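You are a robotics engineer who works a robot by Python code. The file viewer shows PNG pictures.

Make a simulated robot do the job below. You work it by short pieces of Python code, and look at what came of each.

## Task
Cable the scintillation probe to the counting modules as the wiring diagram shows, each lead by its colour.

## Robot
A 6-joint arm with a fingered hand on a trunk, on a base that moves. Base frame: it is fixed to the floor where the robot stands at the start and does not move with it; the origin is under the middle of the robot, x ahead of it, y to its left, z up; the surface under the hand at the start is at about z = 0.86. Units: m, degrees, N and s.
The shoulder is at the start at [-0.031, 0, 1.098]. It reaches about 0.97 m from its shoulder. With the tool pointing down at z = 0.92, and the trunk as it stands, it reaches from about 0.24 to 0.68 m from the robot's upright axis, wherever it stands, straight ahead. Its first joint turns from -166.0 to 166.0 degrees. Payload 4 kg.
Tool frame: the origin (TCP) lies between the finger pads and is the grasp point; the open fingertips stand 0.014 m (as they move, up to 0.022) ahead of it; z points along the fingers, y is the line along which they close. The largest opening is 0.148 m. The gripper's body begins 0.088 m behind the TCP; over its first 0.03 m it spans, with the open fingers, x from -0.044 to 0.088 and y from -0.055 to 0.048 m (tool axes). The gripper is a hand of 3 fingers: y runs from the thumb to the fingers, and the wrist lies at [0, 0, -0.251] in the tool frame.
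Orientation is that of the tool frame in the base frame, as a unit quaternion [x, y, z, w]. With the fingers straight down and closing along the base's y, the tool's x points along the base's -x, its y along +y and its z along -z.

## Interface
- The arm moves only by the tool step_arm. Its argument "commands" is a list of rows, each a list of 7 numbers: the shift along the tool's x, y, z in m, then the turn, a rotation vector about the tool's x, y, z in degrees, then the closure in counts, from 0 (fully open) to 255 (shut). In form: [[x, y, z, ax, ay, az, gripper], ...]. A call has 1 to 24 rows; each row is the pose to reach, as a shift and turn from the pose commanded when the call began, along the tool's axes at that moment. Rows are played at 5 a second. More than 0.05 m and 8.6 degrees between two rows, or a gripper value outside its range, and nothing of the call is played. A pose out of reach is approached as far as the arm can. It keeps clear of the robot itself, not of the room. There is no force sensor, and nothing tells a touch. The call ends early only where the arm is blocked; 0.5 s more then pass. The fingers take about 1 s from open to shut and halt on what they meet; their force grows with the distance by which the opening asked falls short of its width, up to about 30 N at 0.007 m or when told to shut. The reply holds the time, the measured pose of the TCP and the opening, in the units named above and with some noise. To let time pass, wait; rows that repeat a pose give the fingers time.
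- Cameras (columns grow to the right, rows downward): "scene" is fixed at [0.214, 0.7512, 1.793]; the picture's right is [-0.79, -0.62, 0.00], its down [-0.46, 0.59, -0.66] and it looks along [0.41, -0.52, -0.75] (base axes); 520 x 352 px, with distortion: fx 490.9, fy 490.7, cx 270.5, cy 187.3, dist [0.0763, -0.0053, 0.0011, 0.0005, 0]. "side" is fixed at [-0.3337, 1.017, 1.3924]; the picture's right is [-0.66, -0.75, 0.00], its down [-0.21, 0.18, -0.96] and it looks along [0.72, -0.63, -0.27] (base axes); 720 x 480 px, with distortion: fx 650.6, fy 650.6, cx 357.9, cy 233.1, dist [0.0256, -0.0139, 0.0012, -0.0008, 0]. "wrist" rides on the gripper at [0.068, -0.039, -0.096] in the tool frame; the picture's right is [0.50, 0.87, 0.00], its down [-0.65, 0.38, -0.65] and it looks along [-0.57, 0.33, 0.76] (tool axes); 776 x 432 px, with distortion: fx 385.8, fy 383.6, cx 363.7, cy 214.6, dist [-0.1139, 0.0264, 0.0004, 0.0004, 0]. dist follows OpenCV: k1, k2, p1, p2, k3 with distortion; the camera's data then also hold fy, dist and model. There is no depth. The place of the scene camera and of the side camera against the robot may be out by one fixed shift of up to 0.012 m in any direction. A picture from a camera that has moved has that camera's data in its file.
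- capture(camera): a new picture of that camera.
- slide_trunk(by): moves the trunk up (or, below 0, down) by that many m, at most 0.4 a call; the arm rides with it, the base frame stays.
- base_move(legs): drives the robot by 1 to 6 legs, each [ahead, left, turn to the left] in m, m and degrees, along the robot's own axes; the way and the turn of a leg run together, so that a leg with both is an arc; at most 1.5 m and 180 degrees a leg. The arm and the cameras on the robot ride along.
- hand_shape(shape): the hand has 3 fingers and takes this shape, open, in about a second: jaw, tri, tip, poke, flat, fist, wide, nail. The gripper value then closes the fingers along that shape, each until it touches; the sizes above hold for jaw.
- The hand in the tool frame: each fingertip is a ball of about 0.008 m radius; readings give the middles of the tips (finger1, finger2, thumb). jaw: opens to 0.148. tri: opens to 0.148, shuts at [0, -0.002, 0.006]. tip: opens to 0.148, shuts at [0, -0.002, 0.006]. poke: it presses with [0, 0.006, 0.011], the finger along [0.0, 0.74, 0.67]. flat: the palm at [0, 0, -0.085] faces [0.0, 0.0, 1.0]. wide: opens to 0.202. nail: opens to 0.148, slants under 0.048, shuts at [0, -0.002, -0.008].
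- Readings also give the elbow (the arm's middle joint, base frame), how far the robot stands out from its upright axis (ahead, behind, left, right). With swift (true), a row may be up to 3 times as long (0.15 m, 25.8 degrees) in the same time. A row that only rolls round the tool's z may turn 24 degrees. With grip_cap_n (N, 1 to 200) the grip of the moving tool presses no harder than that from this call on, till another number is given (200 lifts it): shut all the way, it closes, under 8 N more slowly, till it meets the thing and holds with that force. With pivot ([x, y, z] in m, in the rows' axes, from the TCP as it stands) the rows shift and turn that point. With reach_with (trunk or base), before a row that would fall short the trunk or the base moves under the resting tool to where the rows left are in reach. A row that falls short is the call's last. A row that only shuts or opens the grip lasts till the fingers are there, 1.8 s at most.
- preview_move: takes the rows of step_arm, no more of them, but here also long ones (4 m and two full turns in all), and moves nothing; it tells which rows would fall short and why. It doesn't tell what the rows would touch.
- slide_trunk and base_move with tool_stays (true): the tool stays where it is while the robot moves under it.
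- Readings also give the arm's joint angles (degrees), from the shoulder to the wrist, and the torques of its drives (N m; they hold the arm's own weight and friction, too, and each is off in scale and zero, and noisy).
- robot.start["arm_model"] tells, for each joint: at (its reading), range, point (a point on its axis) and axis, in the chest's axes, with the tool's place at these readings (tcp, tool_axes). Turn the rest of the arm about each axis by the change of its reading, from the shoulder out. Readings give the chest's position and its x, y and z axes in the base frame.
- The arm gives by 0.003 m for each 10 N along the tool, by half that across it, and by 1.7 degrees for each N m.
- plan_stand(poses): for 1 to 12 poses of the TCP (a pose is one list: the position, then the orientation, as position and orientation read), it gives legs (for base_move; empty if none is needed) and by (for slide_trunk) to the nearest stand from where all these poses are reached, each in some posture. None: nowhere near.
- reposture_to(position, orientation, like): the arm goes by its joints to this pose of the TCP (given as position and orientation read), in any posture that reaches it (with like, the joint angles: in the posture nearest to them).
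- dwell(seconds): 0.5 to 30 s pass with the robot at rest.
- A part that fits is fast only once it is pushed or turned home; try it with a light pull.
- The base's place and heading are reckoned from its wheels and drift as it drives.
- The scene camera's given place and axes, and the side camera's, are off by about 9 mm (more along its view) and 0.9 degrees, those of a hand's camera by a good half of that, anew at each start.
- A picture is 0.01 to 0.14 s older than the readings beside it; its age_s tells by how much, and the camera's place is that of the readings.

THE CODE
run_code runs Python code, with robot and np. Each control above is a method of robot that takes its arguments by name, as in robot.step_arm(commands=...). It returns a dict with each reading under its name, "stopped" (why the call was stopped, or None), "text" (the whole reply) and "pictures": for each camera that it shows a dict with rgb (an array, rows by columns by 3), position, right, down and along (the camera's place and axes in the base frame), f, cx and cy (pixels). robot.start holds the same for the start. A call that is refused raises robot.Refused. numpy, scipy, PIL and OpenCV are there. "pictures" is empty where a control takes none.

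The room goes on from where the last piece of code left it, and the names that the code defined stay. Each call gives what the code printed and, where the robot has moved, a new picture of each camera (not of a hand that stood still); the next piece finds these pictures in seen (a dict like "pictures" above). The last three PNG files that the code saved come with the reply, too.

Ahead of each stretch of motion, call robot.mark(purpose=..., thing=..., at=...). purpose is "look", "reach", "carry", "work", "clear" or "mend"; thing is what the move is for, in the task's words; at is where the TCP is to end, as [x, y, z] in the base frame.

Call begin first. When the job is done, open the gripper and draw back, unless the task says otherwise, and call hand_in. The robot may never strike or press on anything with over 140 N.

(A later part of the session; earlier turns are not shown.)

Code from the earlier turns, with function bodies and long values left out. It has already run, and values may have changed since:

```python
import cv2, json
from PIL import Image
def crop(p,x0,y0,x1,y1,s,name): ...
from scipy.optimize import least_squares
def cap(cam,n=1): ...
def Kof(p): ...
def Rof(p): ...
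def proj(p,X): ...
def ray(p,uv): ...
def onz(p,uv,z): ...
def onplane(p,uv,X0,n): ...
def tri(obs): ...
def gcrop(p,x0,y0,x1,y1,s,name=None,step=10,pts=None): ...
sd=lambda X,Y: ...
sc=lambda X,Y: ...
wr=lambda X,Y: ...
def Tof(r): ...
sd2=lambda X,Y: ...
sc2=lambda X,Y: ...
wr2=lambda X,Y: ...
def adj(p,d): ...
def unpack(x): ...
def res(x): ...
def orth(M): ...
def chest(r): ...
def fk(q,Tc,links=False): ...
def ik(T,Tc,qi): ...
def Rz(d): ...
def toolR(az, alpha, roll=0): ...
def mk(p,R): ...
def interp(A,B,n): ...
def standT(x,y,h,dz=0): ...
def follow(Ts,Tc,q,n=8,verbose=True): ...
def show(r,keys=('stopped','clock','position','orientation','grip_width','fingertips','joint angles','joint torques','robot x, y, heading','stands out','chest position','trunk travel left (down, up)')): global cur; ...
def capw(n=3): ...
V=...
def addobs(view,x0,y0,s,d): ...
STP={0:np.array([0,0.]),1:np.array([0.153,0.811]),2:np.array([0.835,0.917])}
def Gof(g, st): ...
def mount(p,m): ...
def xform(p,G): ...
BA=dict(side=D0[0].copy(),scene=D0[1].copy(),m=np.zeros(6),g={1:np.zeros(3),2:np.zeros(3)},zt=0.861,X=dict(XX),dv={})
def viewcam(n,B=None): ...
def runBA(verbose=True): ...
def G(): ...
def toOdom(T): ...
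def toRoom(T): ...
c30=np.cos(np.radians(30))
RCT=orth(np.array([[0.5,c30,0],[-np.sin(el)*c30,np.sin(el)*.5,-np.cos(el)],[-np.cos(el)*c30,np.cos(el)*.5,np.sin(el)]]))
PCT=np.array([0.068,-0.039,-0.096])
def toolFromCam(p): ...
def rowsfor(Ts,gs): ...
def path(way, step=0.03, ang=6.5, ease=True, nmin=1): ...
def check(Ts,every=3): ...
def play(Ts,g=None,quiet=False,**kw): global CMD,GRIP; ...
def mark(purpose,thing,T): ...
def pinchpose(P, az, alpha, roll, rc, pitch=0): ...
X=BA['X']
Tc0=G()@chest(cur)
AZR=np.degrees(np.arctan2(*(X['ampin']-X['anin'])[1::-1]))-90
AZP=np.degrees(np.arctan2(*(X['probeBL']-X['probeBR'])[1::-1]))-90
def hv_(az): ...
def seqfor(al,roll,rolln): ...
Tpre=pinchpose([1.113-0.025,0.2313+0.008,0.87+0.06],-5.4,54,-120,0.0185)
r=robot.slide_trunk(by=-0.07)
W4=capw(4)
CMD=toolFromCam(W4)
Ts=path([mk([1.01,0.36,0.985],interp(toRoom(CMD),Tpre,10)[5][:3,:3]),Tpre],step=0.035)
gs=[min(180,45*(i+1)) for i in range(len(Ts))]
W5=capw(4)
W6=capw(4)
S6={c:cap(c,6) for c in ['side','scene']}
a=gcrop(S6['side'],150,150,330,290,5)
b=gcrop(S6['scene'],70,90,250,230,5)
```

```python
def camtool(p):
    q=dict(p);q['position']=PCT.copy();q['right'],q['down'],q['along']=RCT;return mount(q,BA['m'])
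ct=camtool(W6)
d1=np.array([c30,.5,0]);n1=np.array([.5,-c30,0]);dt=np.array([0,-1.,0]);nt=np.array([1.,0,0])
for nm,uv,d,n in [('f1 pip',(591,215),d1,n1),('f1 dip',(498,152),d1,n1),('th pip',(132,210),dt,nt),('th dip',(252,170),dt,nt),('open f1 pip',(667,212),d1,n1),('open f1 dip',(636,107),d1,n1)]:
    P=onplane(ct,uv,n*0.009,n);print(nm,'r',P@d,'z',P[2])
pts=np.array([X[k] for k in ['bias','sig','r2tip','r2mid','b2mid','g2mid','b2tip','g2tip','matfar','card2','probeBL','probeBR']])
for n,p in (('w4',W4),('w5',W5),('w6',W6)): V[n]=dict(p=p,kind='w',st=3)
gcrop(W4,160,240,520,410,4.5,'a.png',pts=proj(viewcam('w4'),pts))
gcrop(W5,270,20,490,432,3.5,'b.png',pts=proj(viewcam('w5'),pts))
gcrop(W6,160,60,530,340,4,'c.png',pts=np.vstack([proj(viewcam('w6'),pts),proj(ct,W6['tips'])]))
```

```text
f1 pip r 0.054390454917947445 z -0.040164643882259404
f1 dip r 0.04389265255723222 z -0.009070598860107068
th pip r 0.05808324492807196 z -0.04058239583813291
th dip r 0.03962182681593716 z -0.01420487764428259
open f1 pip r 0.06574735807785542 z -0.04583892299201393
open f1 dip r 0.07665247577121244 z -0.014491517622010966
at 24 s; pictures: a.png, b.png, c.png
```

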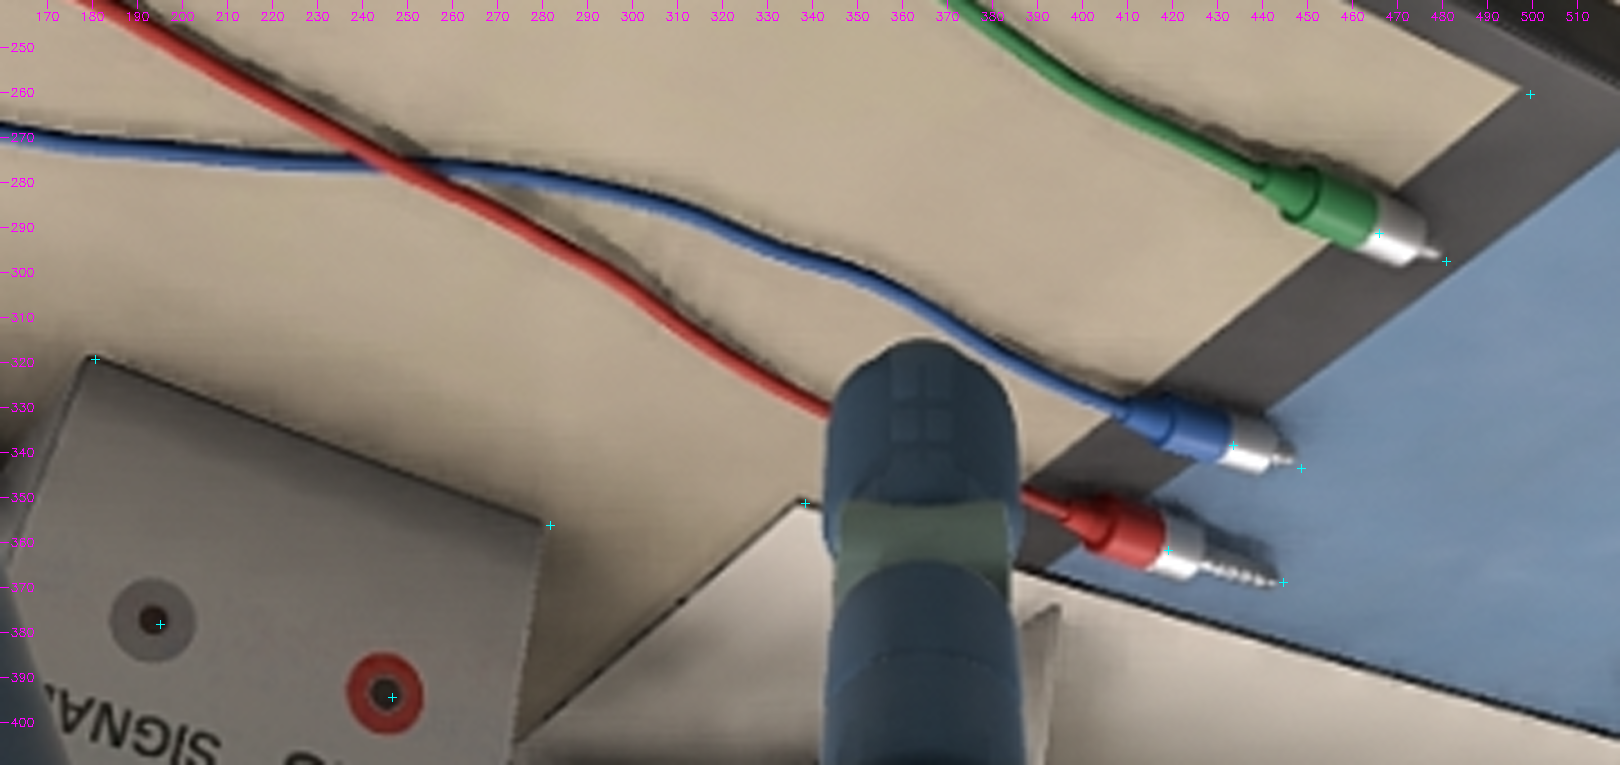

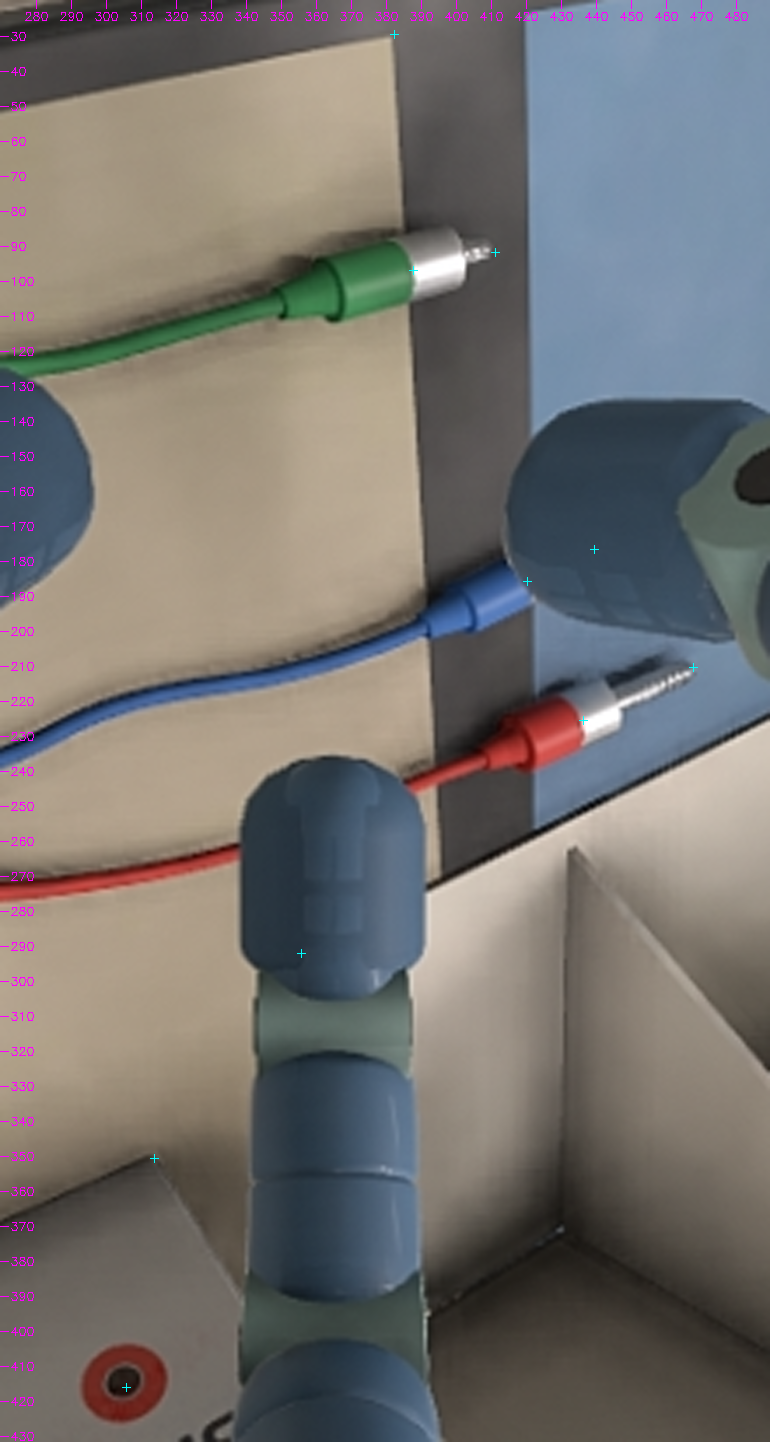

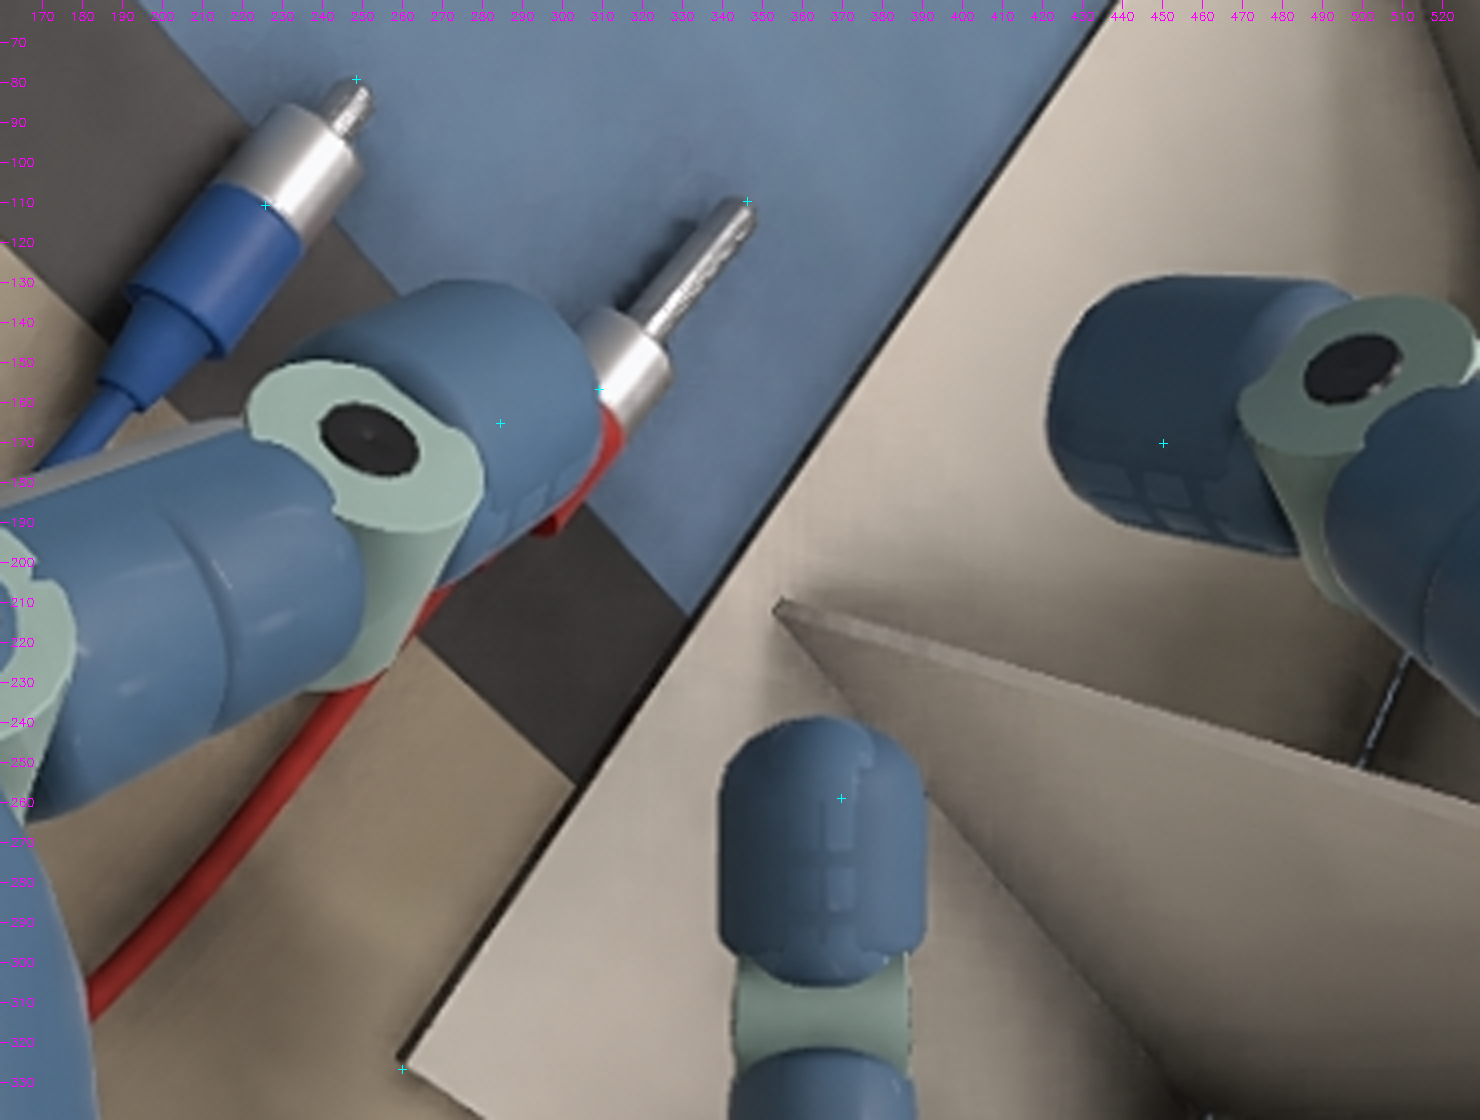

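```python
addobs('w4',160,240,4.5,dict(bias=(385,693),sig=(153,620),matfar=(1522,88),probeBR=(87,354),probeBL=(547,524),card2=(800,499)))
addobs('w5',270,20,3.5,dict(bias=(124,1382),matfar=(392,35),probeBL=(153,1155),foot=(572,847)))
addobs('w6',160,60,4,dict(card2=(404,1063),foot=(780,603)))
addobs('w2',260,220,4,dict(foot=(434,149)));addobs('w4',160,240,4.5,dict(foot=(1057,605)))
for k in ['r2tip','b2tip','g2tip','r2mid','b2mid','g2mid']:
    pass
def fingerplane(B):
    q=dict(W6);q['position']=PCT.copy();q['right'],q['down'],q['along']=RCT;c=mount(q,B['m']);d2=np.array([-c30,.5,0])
    P=[d2*0.082+[0,0,.006],d2*0.066+[0,0,-.046],d2*0.03+[0,0,.006],d2*0.056+[0,0,-.04]]
    return (proj(c,P)[:,0]-np.array([364.5,365.2,365.3,365.7]))/0.6
EXTRA=[fingerplane]
def dsame(B): return (B['g'][3]-B['g'][2])/np.array([0.004,0.004,0.005])
EXTRA.append(dsame)
runBA(verbose=False);runBA()
X=BA['X']
```

```text
rms 0.5141338567701106 zt 0.8609399508850514 mount [-1.3181 -3.5844 -2.3759] [ 0.2978 -0.2106 -0.039 ] {1: (array([-0.0089,  0.0002]), np.float64(1.8585568746825236)), 2: (array([-0.0021,  0.0339]), np.float64(2.9982125963901383)), 3: (array([-0.0012,  0.0338]), np.float64(3.05025137935471))}
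rms 0.5141338567701106 zt 0.8609399508850514 mount [-1.3181 -3.5844 -2.3759] [ 0.2978 -0.2106 -0.039 ] {1: (array([-0.0089,  0.0002]), np.float64(1.8585568746825236)), 2: (array([-0.0021,  0.0339]), np.float64(2.9982125963901383)), 3: (array([-0.0012,  0.0338]), np.float64(3.05025137935471))}
bias [0.9623 0.1632 0.915 ] {}
sig [0.909  0.1717 0.915 ] {}
ampin [0.8014 0.1439 0.9145] {}
ampout [0.7523 0.1468 0.9145] {}
hv [0.6673 0.1519 0.9145] {}
test [0.5935 0.1563 0.9145] {}
prein [0.5573 0.1584 0.9145] {}
preout [0.5218 0.1605 0.9145] {}
gate [0.473  0.1634 0.9145] {}
anin [0.4232 0.1664 0.9145] {}
rackBR [0.3841 0.1671 0.8622] {}
rackTR [0.3841 0.1675 0.9983] {}
rackBL [0.84   0.1396 0.8606] {}
rackTL [0.8394 0.1391 0.9967] {}
probeBR [0.8772 0.175  0.8613] {}
btip [0.5129 0.2578 0.8661] {}
bmid [0.5349 0.2583 0.8672] {}
rtip [0.5017 0.3012 0.8683] {}
rmid [0.5455 0.2995 0.8684] {}
gtip [0.4852 0.3896 0.8673] {}
gmid [0.5069 0.3899 0.8676] {}
ytip [0.3693 0.3024 0.8672] {}
ymid [0.368  0.2815 0.8685] {}
r2tip [1.1648 0.2292 0.8674] {'w3': (0.2, -1.0)}
r2mid [1.1269 0.2327 0.8691] {}
b2mid [1.1135 0.2787 0.8677] {}
g2mid [1.0924 0.3566 0.8681] {}
y2mid [ 0.3394 -0.3032  0.8679] {}
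tabc [ 0.2971 -0.4133  0.8615] {}
matc [ 0.3112 -0.4068  0.8609] {}
plc [ 0.3812 -0.3551  0.8656] {}
cardc [ 0.4382 -0.2253  0.862 ] {}
matfar [1.0987 0.3966 0.8605] {}
rackTRb [0.375  0.0229 0.9985] {}
cardTL [0.8121 0.0389 1.1801] {}
cardTR [0.3974 0.0601 1.1762] {}
cardBR [0.403  0.1602 1.0055] {'scene': (-1.1, 0.1)}
probeBL [0.9938 0.1572 0.8616] {'w1': (-0.4, 1.2)}
probeTR [0.8781 0.1749 0.9976] {}
card2 [1.0442 0.1991 0.8615] {}
b2tip [1.1309 0.2806 0.8703] {}
g2tip [1.1121 0.3544 0.8667] {}
foot [1.1269 0.1846 0.8636] {}
at 24 s; pictures: none, as the robot has not moved
```

```python
from scipy.ndimage import map_coordinates, gaussian_filter
def dvec(az,el): 
    a,e=np.radians([az,el]);return np.array([np.cos(a)*np.cos(e),np.sin(a)*np.cos(e),np.sin(e)])
def plugpts(c,Sx,d,D,parts=None):
    # 3D outline samples; s measured from the shoulder toward the nose
    C=c['position'];v=(Sx-C)-d*np.dot(Sx-C,d);rho=np.linalg.norm(v);v=v/rho;w=np.cross(d,v);out=[]
    def sil(s0,s1,r0,r1,n,tag):
        for sg in(1,-1):
            s=np.linspace(s0,s1,n);r=np.linspace(r0,r1,n)[:,None]
            out.append((tag,Sx+s[:,None]*d+r*(-(r/rho)*v+sg*np.sqrt(1-(r/rho)**2)*w)))
    def arc(s,r,tag,n=11,a=65):
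        t=np.radians(np.linspace(-a,a,n))[:,None];out.append((tag,Sx+s*d+r*(-np.cos(t)*v+np.sin(t)*w)))
    a,Lm,Lb,rp,Lp=D['a'],D['Lm'],D['Lb'],D['rp'],D['Lp']
    sil(-0.001,-Lm+0.001,a,a,7,'metal');sil(-Lm-0.001,-Lb+0.001,a,a,9,'col')
    sil(Lp*0.3,Lp-0.0025,rp,rp,int(3+Lp*400),'pin')
    arc(-Lm,a,'ring');arc(-Lb,a,'rear');arc(0,a,'sh')
    sil(-Lb-0.002,-Lb-D['Lr']+0.001,D['r1']+(D['r2']-D['r1'])*0.002/D['Lr'],D['r2']+(D['r1']-D['r2'])*0.001/D['Lr'],5,'relief')
    arc(-Lb-D['Lr'],D['r2'],'rend',5)
    # rounded nose: outline of a ball
    cb=Sx+(Lp-rp)*d;e=(cb-C)/np.linalg.norm(cb-C);f=d-e*np.dot(d,e);f/=np.linalg.norm(f);g=np.cross(e,f);t=np.radians(np.linspace(-50,50,7))[:,None]
    out.append(('nose',cb+rp*(np.cos(t)*f+np.sin(t)*g)))
    return [(t,P) for t,P in out if parts is None or t in parts]
def findedges(c,curves,R,occl=None):
    im=c.get('_f')
    if im is None: im=gaussian_filter(c['rgb'].astype(np.float32),(0.5,0.5,0));c['_f']=im
    res=[];ts=np.arange(-R,R+.01,0.2)
    for tag,P in curves:
        uv=proj(c,P);tg=np.gradient(uv,axis=0);tg/=np.linalg.norm(tg,axis=1)[:,None]+1e-9;n=np.stack([-tg[:,1],tg[:,0]],1)
        pr=0
        for o in(-1,0,1):
            q=uv[:,None]+ts[None,:,None]*n[:,None]+o*0.8*tg[:,None]
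            pr=pr+np.stack([map_coordinates(im[...,k],[q[...,1],q[...,0]],order=1,mode='nearest') for k in range(3)],-1)/3
        g=np.linalg.norm(np.gradient(gaussian_filter(pr,(0,1.5,0)),0.2,axis=1),axis=2)
        gw=g*np.exp(-0.5*(ts/(0.8*R))**2);j=gw.argmax(1);ok=(j>1)&(j<len(ts)-2)&(g[np.arange(len(j)),j]>6)
        e=uv+ts[j][:,None]*n
        if occl is not None: ok&=~occl(e)&~occl(uv)
        ok&=(uv[:,0]>2)&(uv[:,0]<im.shape[1]-3)&(uv[:,1]>2)&(uv[:,1]<im.shape[0]-3)
        res.append((e,n,ok))
    return res
def polyocc(polys):
    def f(uv): return np.array([any(cv2.pointPolygonTest(np.array(p,np.float32),(float(u),float(v)),False)>=0 for p in polys) for u,v in uv])
    return f
def fitplug(views,x0,D,free=(),prior=None,Rs=(5,3,2,1.5),parts=None):
    # views: list of (cam, occlusion); x = shoulder xyz, az, el
    x=np.r_[x0,[D[k] for k in free]].astype(float)
    def un(x): return x[:3],dvec(x[3],x[4]),{**D,**dict(zip(free,x[5:]))}
    cnt=None
    for R in Rs:
        Sx,d,DD=un(x);DD['Lp0']=DD['Lp'];E=[findedges(c,plugpts(c,Sx,d,DD,parts),R,oc) for c,oc in views]
        def f(x):
            Sx,d,DD=un(x);r=[]
            for (c,oc),Ev in zip(views,E):
                for (tag,P),(e,n,ok) in zip(plugpts(c,Sx,d,DD,parts),Ev):
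                    if len(P)!=len(e): P=np.linspace(P[0],P[-1],len(e))
                    r.append((((proj(c,P)-e)*n).sum(1)/0.4)[ok])
            if prior: r.append(np.ravel(prior(x)))
            return np.concatenate(r)
        s=least_squares(f,x,loss='cauchy',x_scale=np.r_[[1e-3]*3,1,1,[1e-3]*len(free)]);x=s.x
    Sx,d,DD=un(x)
    try: sdv=np.sqrt(np.diag(np.linalg.inv(s.jac.T@s.jac)))
    except Exception: sdv=x*0
    print('fit',x[:3],np.round(x[3:5],2),{k:round(DD[k]*1000,2) for k in free},'n',len(s.fun),'med',np.round(np.median(np.abs(s.fun))*.4,2),'sd',np.round(sdv[:3]*1000,2),np.round(sdv[3:5],2))
    return x[:5],DD,E
def drawplug(c,x,D,s=6,pad=25,E=None,extra=None,box=None):
    cur_=plugpts(c,x[:3],dvec(x[3],x[4]),D);uv=np.vstack([proj(c,P) for t,P in cur_])
    x0,y0=np.maximum(np.floor(uv.min(0)-pad),0).astype(int);x1,y1=np.ceil(uv.max(0)+pad).astype(int)
    if box: x0,y0,x1,y1=box
    im=gcrop(c,x0,y0,x1,y1,s,pts=extra)
    for u,v in uv: cv2.circle(im,(int((u-x0+.5)*s),int((v-y0+.5)*s)),1,(0,255,0),-1)
    return im
def hcat(ims,name):
    h=max(i.shape[0] for i in ims);Image.fromarray(np.hstack([np.pad(i,((0,h-i.shape[0]),(0,4),(0,0))) for i in ims])).save(name)
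DS=dict(a=0.007,Lm=0.012,Lb=0.03,rp=0.00275,Lp=0.0095,Lr=0.012,r1=0.005,r2=0.003)
DR=dict(a=0.008,Lm=0.012,Lb=0.03,rp=0.003175,Lp=0.03,Lr=0.012,r1=0.0055,r2=0.003)
c4,c5,c6=viewcam('w4'),viewcam('w5'),viewcam('w6')
oc5=polyocc([[(410,130),(500,130),(500,205),(430,200),(412,180)]]);oc6=polyocc([[(222,158),(240,140),(275,127),(300,133),(313,155),(311,175),(298,190),(262,220),(200,240)]])
d=dvec(4,0);xb,DS,E=fitplug([(c4,None),(c5,oc5),(c6,oc6)],np.r_[X['b2mid']+0.011*d,4,0],DS,free=('a','Lm','Lb','rp','Lp','Lr','r1','r2'))
d=dvec(-7,0);xg,_,E=fitplug([(c4,None),(c5,None)],np.r_[X['g2mid']+0.011*d,-7,0],DS,free=('a','Lm','Lb','rp','Lp'))
d=dvec(-5,0);xr,DR,E=fitplug([(c4,None),(c5,oc5),(c6,oc6)],np.r_[X['r2mid']+0.011*d,-5,0],DR,free=('a','Lm','Lb','rp','Lp','Lr','r1','r2'))
hcat([drawplug(c,xb,DS,7,10) for c in (c4,c5,c6)],'a.png');hcat([drawplug(c,xr,DR,7,10) for c in (c4,c5,c6)],'b.png')
```

```text
Traceback (most recent call last):
  File "code21", line 59, in fitplug
    s=least_squares(f,x,loss='cauchy',x_scale=np.r_[[1e-3]*3,1,1,[1e-3]*len(free)]);x=s.x
  File "code21", line 54, in f
    for (tag,P),(e,n,ok) in zip(plugpts(c,Sx,d,DD,parts),Ev):
                                ~~~~~~~^^^^^^^^^^^^^^^^^
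  File "code21", line 16, in plugpts
    sil(Lp*0.3,Lp-0.0025,rp,rp,int(3+Lp*400),'pin')
    ~~~^^^^^^^^^^^^^^^^^^^^^^^^^^^^^^^^^^^^^^^^^^^^
  File "code21", line 10, in sil
    s=np.linspace(s0,s1,n);r=np.linspace(r0,r1,n)[:,None]
ValueError: Number of samples, -87, must be non-negative.
at 24 s; pictures: none, as the robot has not moved
```

```python
def fitplug(views,x0,D,free=(),prior=None,Rs=(5,3,2,1.5),parts=None,quiet=False):
    x=np.r_[x0,[D[k] for k in free]].astype(float);xi=x.copy();sg=np.r_[[0.01]*3,15,15,[0.003]*len(free)]
    def un(x): return x[:3],dvec(x[3],x[4]),{**D,**dict(zip(free,x[5:]))}
    for R in Rs:
        Sx,d,DD=un(x);E=[findedges(c,plugpts(c,Sx,d,DD,parts),R,oc) for c,oc in views]
        def f(x):
            Sx,d,DD=un(x);DD['Lp']=max(DD['Lp'],0.003);r=[]
            for (c,oc),Ev in zip(views,E):
                for (tag,P),(e,n,ok) in zip(plugpts(c,Sx,d,DD,parts),Ev):
                    if len(P)!=len(e): P=np.linspace(P[0],P[-1],len(e))
                    z=(((proj(c,P)-e)*n).sum(1)/0.4)[ok];r.append(np.sign(z)*np.sqrt(4*np.log1p(z*z/4)))
            r.append((x-xi)/sg)
            if prior: r.append(np.ravel(prior(x)))
            return np.concatenate(r)
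        s=least_squares(f,x,x_scale=np.r_[[1e-3]*3,1,1,[1e-3]*len(free)]);x=s.x
    Sx,d,DD=un(x);sdv=np.sqrt(np.diag(np.linalg.inv(s.jac.T@s.jac)))
    if not quiet: print('fit',x[:3],np.round(x[3:5],2),{k:round(float(DD[k])*1000,2) for k in free},'n',len(s.fun),'med',np.round(np.median(np.abs(s.fun))*.4,2),'sd',np.round(sdv[:3]*1000,2),np.round(sdv[3:5],2))
    return x[:5],DD,E
DS=dict(a=0.007,Lm=0.012,Lb=0.03,rp=0.00275,Lp=0.0095,Lr=0.012,r1=0.005,r2=0.003)
ALL=('a','Lm','Lb','rp','Lp','Lr','r1','r2')
d=dvec(4,0);xb,DS,E=fitplug([(c4,None),(c5,oc5),(c6,oc6)],np.r_[X['b2mid']+0.011*d,4,0],DS,free=ALL)
d=dvec(-7,0);xg,_,E=fitplug([(c4,None),(c5,None)],np.r_[X['g2mid']+0.011*d,-7,0],DS,free=('a','Lm','Lb','rp','Lp'))
d=dvec(-5,0);xr,DR,E=fitplug([(c4,None),(c5,oc5),(c6,oc6)],np.r_[X['r2mid']+0.011*d,-5,0],DR,free=ALL)
hcat([drawplug(c,xb,DS,7,10) for c in (c4,c5,c6)],'a.png');hcat([drawplug(c,xr,DR,7,10) for c in (c4,c5,c6)],'b.png')
```

```text
fit [1.1233 0.2781 0.8659] [-0.01 -3.13] {'a': 5.99, 'Lm': 12.11, 'Lb': 27.08, 'rp': 1.26, 'Lp': 9.81, 'Lr': 13.78, 'r1': 4.58, 'r2': 1.32} n 249 med 0.14 sd [0.09 0.05 0.12] [0.15 0.32]
fit [1.1018 0.3558 0.8665] [-2.96 -0.35] {'a': 5.94, 'Lm': 11.89, 'Lb': 26.5, 'rp': 0.12, 'Lp': 9.9} n 206 med 0.14 sd [0.15 0.11 0.19] [0.3  0.55]
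fit [1.1339 0.2322 0.869 ] [-4.63 -0.44] {'a': 6.75, 'Lm': 11.75, 'Lb': 26.33, 'rp': 0.01, 'Lp': 28.53, 'Lr': 10.4, 'r1': 3.45, 'r2': 2.0} n 308 med 0.15 sd [0.12 0.08 0.1 ] [0.23 0.28]
at 24 s; pictures: a.png, b.png
```

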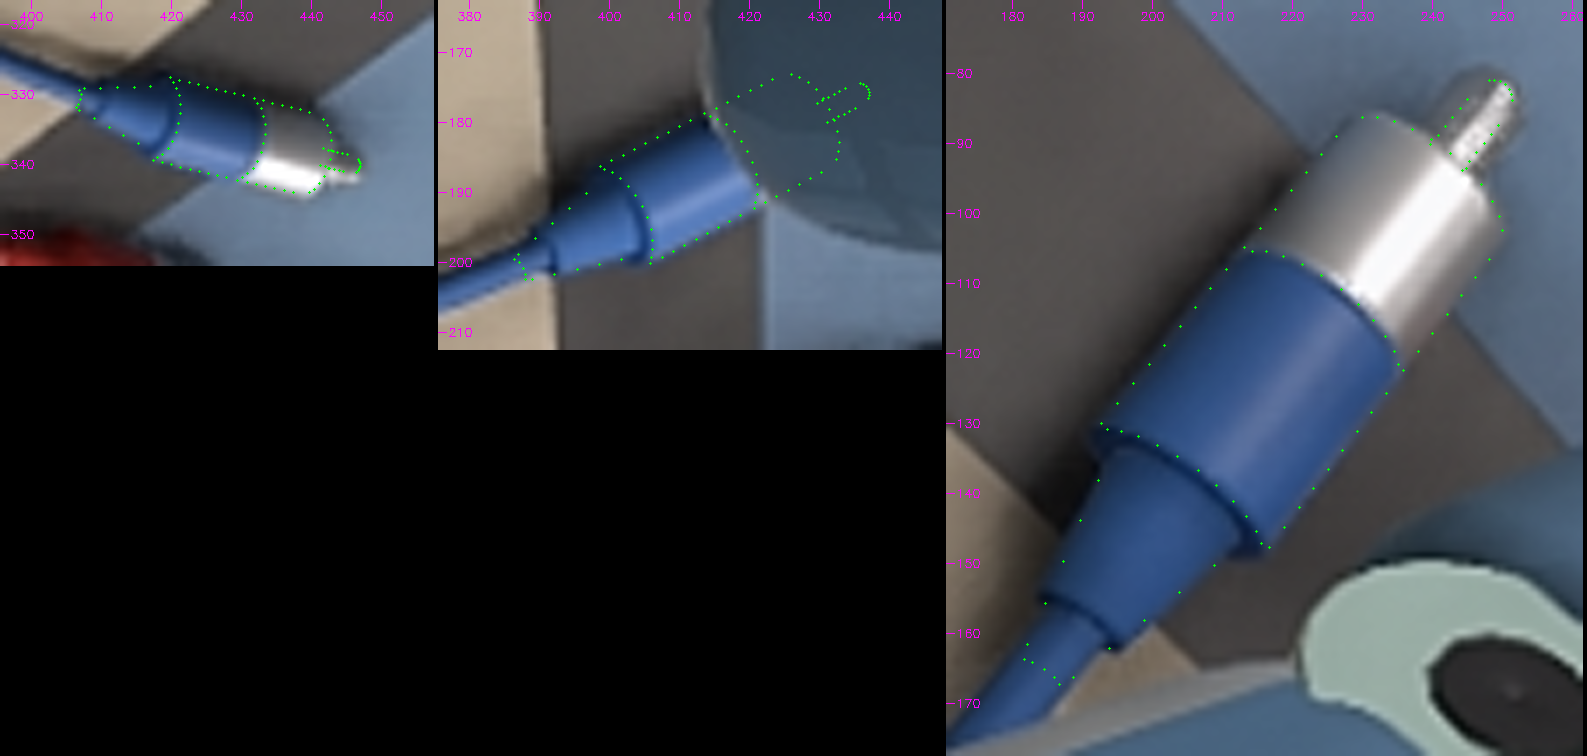

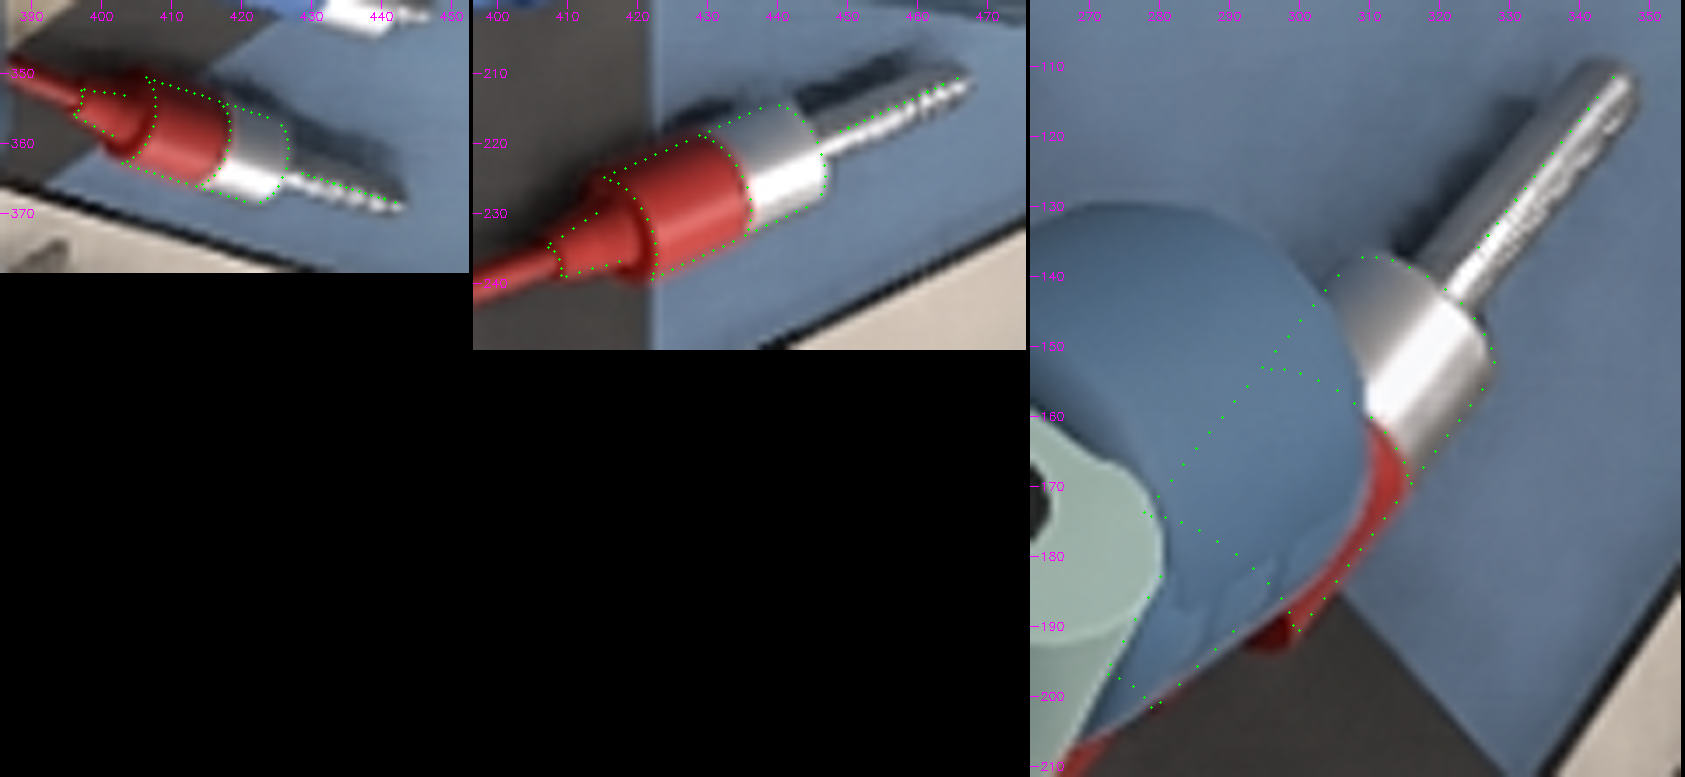

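```python
DS=dict(a=0.006,Lm=0.012,Lb=0.0272,rp=0.0027,Lp=0.0095,Lr=0.0105,r1=0.0045,r2=0.0028)
DR=dict(a=0.0069,Lm=0.012,Lb=0.0272,rp=0.003175,Lp=0.030,Lr=0.0105,r1=0.0045,r2=0.0028)
ZT=0.8607
def cnt(r): return float(255*(1-2*(r-0.008)/0.148))
AL=54;ROLL=-120
Pp=xr[:3]-0.021*dvec(xr[3],0);Pp[2]=ZT+0.008
rpre=0.0215
Th=pinchpose(Pp+[0,0,0.003]-0.5*(rpre-0.0173)*np.cos(np.radians(AL))*hv_(xr[3]),xr[3],AL,ROLL,rpre)
mark('reach','red lead',Th)
Ts=path([mk(Th[:3,3]+[-0.004,0.001,0.025],Th[:3,:3]),Th],step=0.015)
play(Ts,cnt(rpre));W7=capw(4);V['w7']=dict(p=W7,kind='w',st=3);c7=viewcam('w7')
def tipsroom(r=None,p=None):
    T=toRoom(toolFromCam(p));return np.array(p['tips'])@T[:3,:3].T+T[:3,3]
print(tipsroom(p=W7),Pp)
hcat([drawplug(c7,xr,DR,6,box=(280,120,500,290),extra=proj(c7,tipsroom(p=W7)))],'a.png')
```

```text
stopped None
clock 25.9
grip_width 0.0273
fingertips [[0.0191, 0.0106, 0.0058], [-0.019, 0.0105, 0.0058], [-0.0001, -0.0211, 0.0059]]
joint angles [-9.2, 36.7, 0.0, 52.0, 54.0, 72.4, -33.2]
joint torques [-2.35, -27.37, 1.01, -6.07, 0.82, -0.02, -0.02]
chest position [0.8364, 0.9004, 0.8675]
TCP room [1.1127 0.231  0.8844] err mm(room axes) [-0.4704 -2.8864  0.4764] deg [-0.3604  0.117   0.0298]
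[[1.1311 0.2317 0.8971]
 [1.1102 0.2145 0.8702]
 [1.1138 0.2511 0.8706]] [1.113  0.2339 0.8687]
at 26 s; pictures: scene, wrist, side, a.png
```

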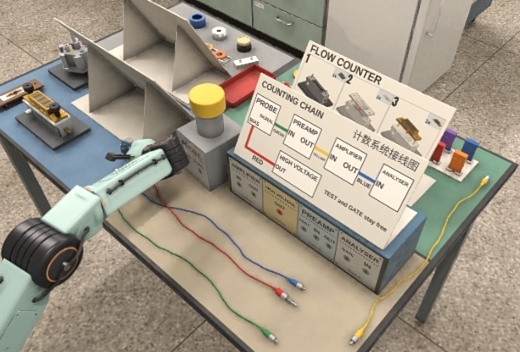

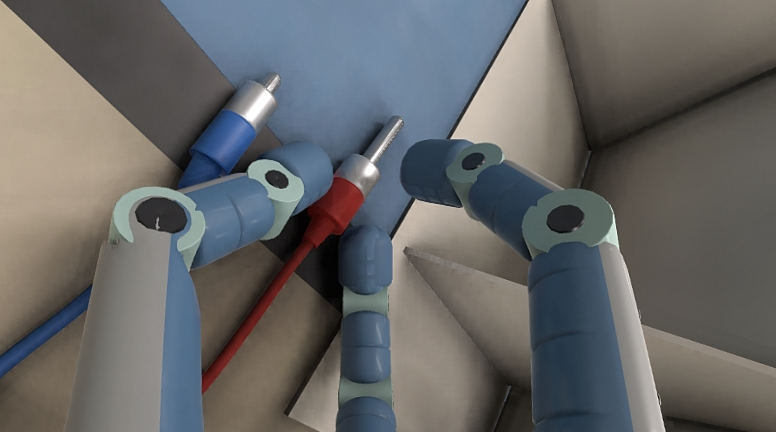

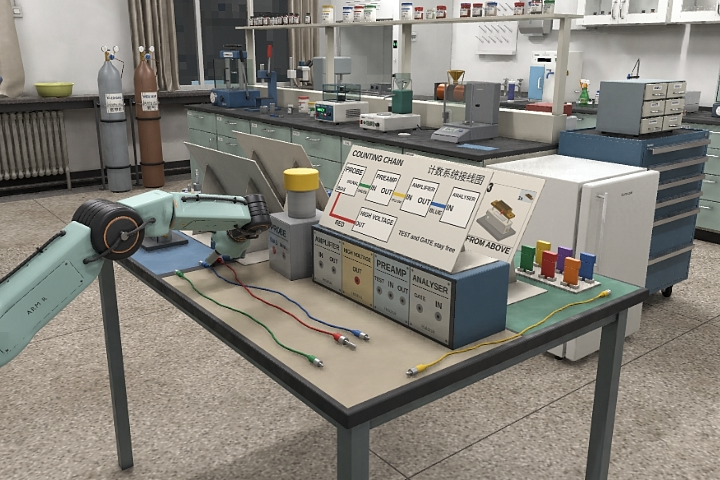

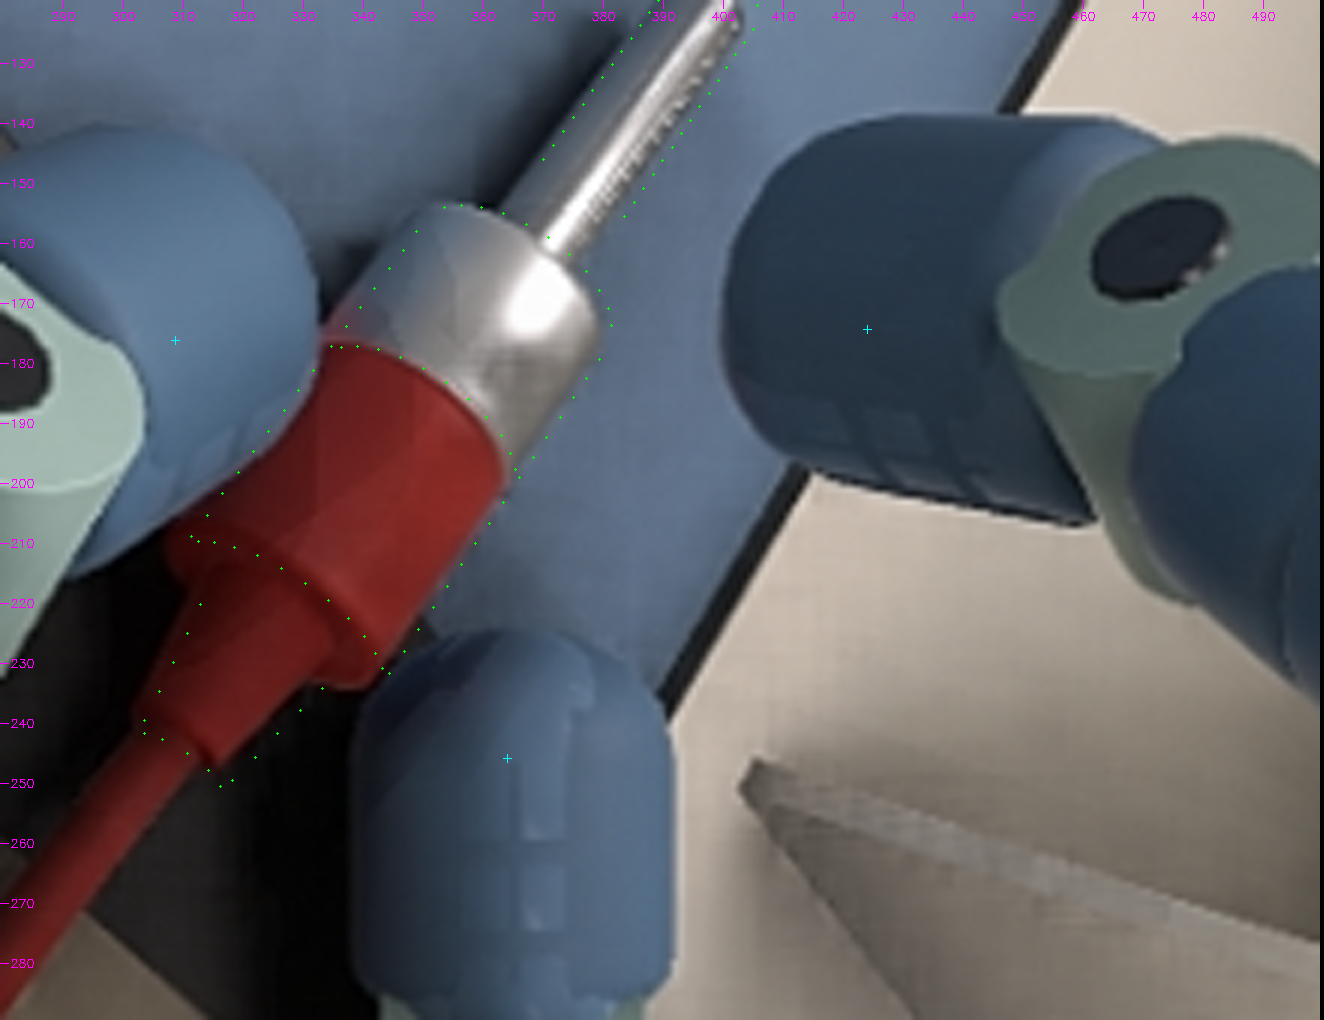

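```python
def onT(D): return lambda x:[(x[2]-ZT-D['a'])/0.0003,x[4]/0.3]
BODY=('metal','col','ring','sh','relief','rear')
oc7=polyocc([[(260,150),(300,138),(325,148),(335,170),(330,187),(318,199),(288,218)],[(336,250),(340,232),(362,222),(385,228),(394,245),(394,300),(336,300)]])
x7,_,E=fitplug([(c7,oc7)],xr,DR,prior=onT(DR),parts=('metal','col','ring','sh'))
tp=tipsroom(p=W7);mid=tp[1:].mean(0);d=dvec(x7[3],0);lat=np.array([-d[1],d[0],0])
print('along',(mid-x7[:3])@d,'lat',(mid-x7[:3])@lat,'height',mid[2]-ZT)
def shift(T,v): return mk(T[:3,3]+np.array(v),T[:3,:3])
Tc_=toRoom(CMD);dl=-((mid-x7[:3])@lat)*lat
Ts=[toOdom(shift(Tc_,dl+[0,0,-z])) for z in (0.0017,0.0029,0.0036,0.0036,0.0036)]
mark('reach','red lead',toRoom(Ts[-1]))
play(Ts,[cnt(r_) for r_ in (0.0215,0.0185,0.0165,0.012,0.012)]);W8=capw(4);V['w8']=dict(p=W8,kind='w',st=3);c8=viewcam('w8')
print(tipsroom(p=W8))
hcat([drawplug(c8,x7,DR,6,box=(280,100,500,290),extra=proj(c8,tipsroom(p=W8)))],'a.png')
```

```text
fit [1.1342 0.2325 0.8676] [-3.58 -0.53] {} n 53 med 0.25 sd [0.18 0.2  0.24] [0.31 0.27]
along -0.0220992464396321 lat -0.001116699505331329 height 0.009722092971150564
stopped None
clock 27.8
grip_width 0.0132
fingertips [[0.0046, 0.0005, 0.0], [-0.0035, 0.0068, 0.0022], [0.0004, -0.01, 0.0027]]
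joint angles [-9.1, 36.4, 0.0, 52.8, 54.2, 72.0, -33.8]
joint torques [-2.43, -23.99, 1.09, -5.04, 0.28, 0.12, -0.09]
chest position [0.8362, 0.9006, 0.8675]
TCP room [1.1127 0.2332 0.8821] err mm(room axes) [-0.5573 -1.7987  1.7764] deg [-0.6099  0.0607  0.0315]
[[1.1153 0.2354 0.885 ]
 [1.1141 0.226  0.8806]
 [1.113  0.2426 0.8762]]
at 28 s; pictures: scene, wrist, side, a.png
```

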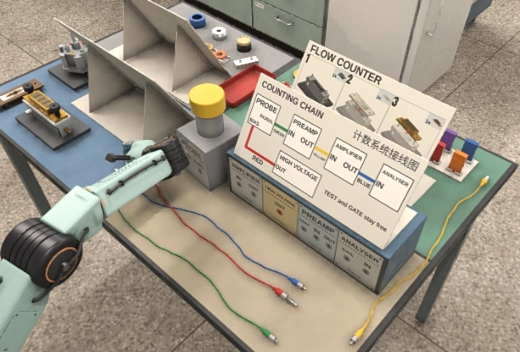

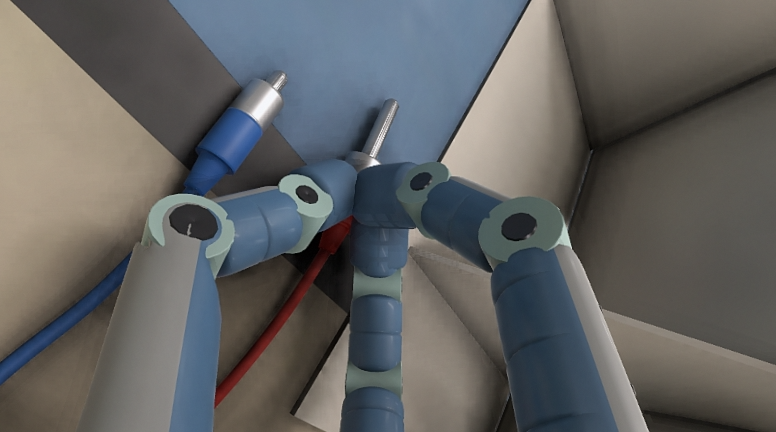

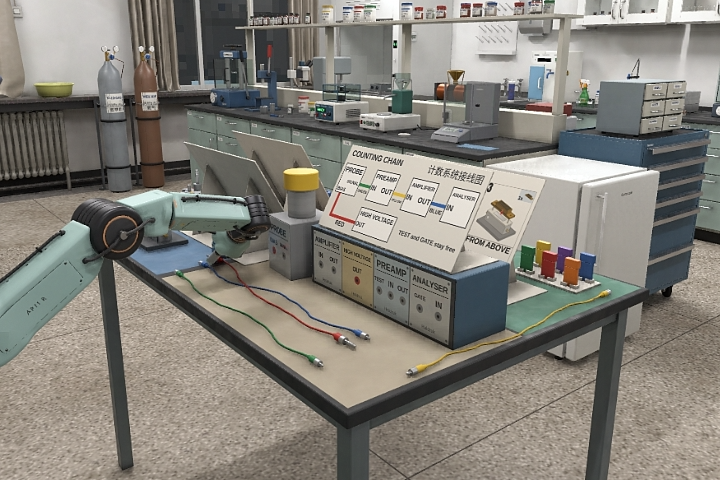

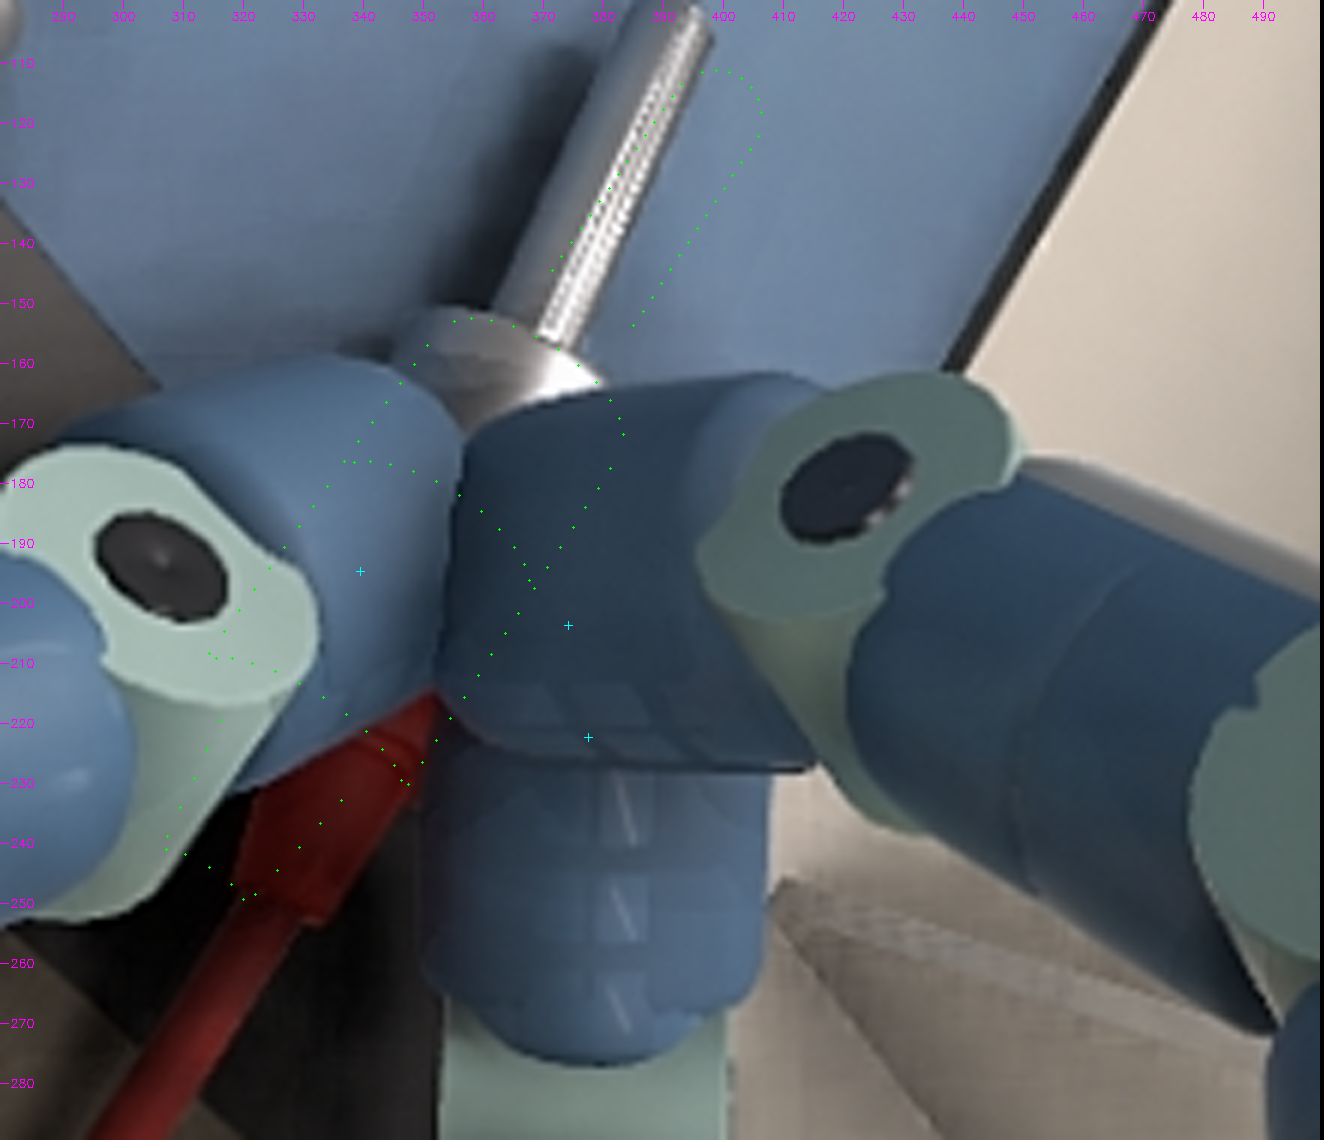

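```python
Tb=shift(toRoom(CMD),[0,0,0.0055])
mark('mend','red lead',Tb)
play([toOdom(shift(toRoom(CMD),[0,0,0.004])),toOdom(Tb),toOdom(Tb)],cnt(0.0215));W9=capw(4);V['w9']=dict(p=W9,kind='w',st=3);c9=viewcam('w9')
print(tipsroom(p=W9))
x9,_,E=fitplug([(c9,oc7)],x7+[0,0.001,0,8,0],DR,prior=onT(DR),parts=('metal','col','ring','sh'),Rs=(8,5,3,2))
hcat([drawplug(c9,x9,DR,6,box=(280,90,500,290),extra=proj(c9,tipsroom(p=W9)))],'a.png')
```

```text
stopped None
clock 28.9
grip_width 0.0265
fingertips [[0.0192, 0.0113, 0.0059], [-0.0191, 0.0115, 0.006], [0.0005, -0.021, 0.0062]]
joint angles [-9.1, 36.4, 0.0, 52.3, 53.9, 72.5, -33.2]
joint torques [-2.28, -26.87, 0.94, -6.31, 0.87, 0.06, -0.04]
chest position [0.8364, 0.9004, 0.8675]
TCP room [1.1129 0.2341 0.8849] err mm(room axes) [-0.4055 -0.8893 -0.9236] deg [-0.5294  0.1806  0.0975]
[[1.1317 0.2336 0.8994]
 [1.111  0.216  0.8724]
 [1.1148 0.2537 0.8729]]
fit [1.1363 0.2357 0.8677] [ 4.9  -0.43] {} n 52 med 0.25 sd [0.18 0.19 0.25] [0.35 0.27]
at 29 s; pictures: scene, wrist, side, a.png
```

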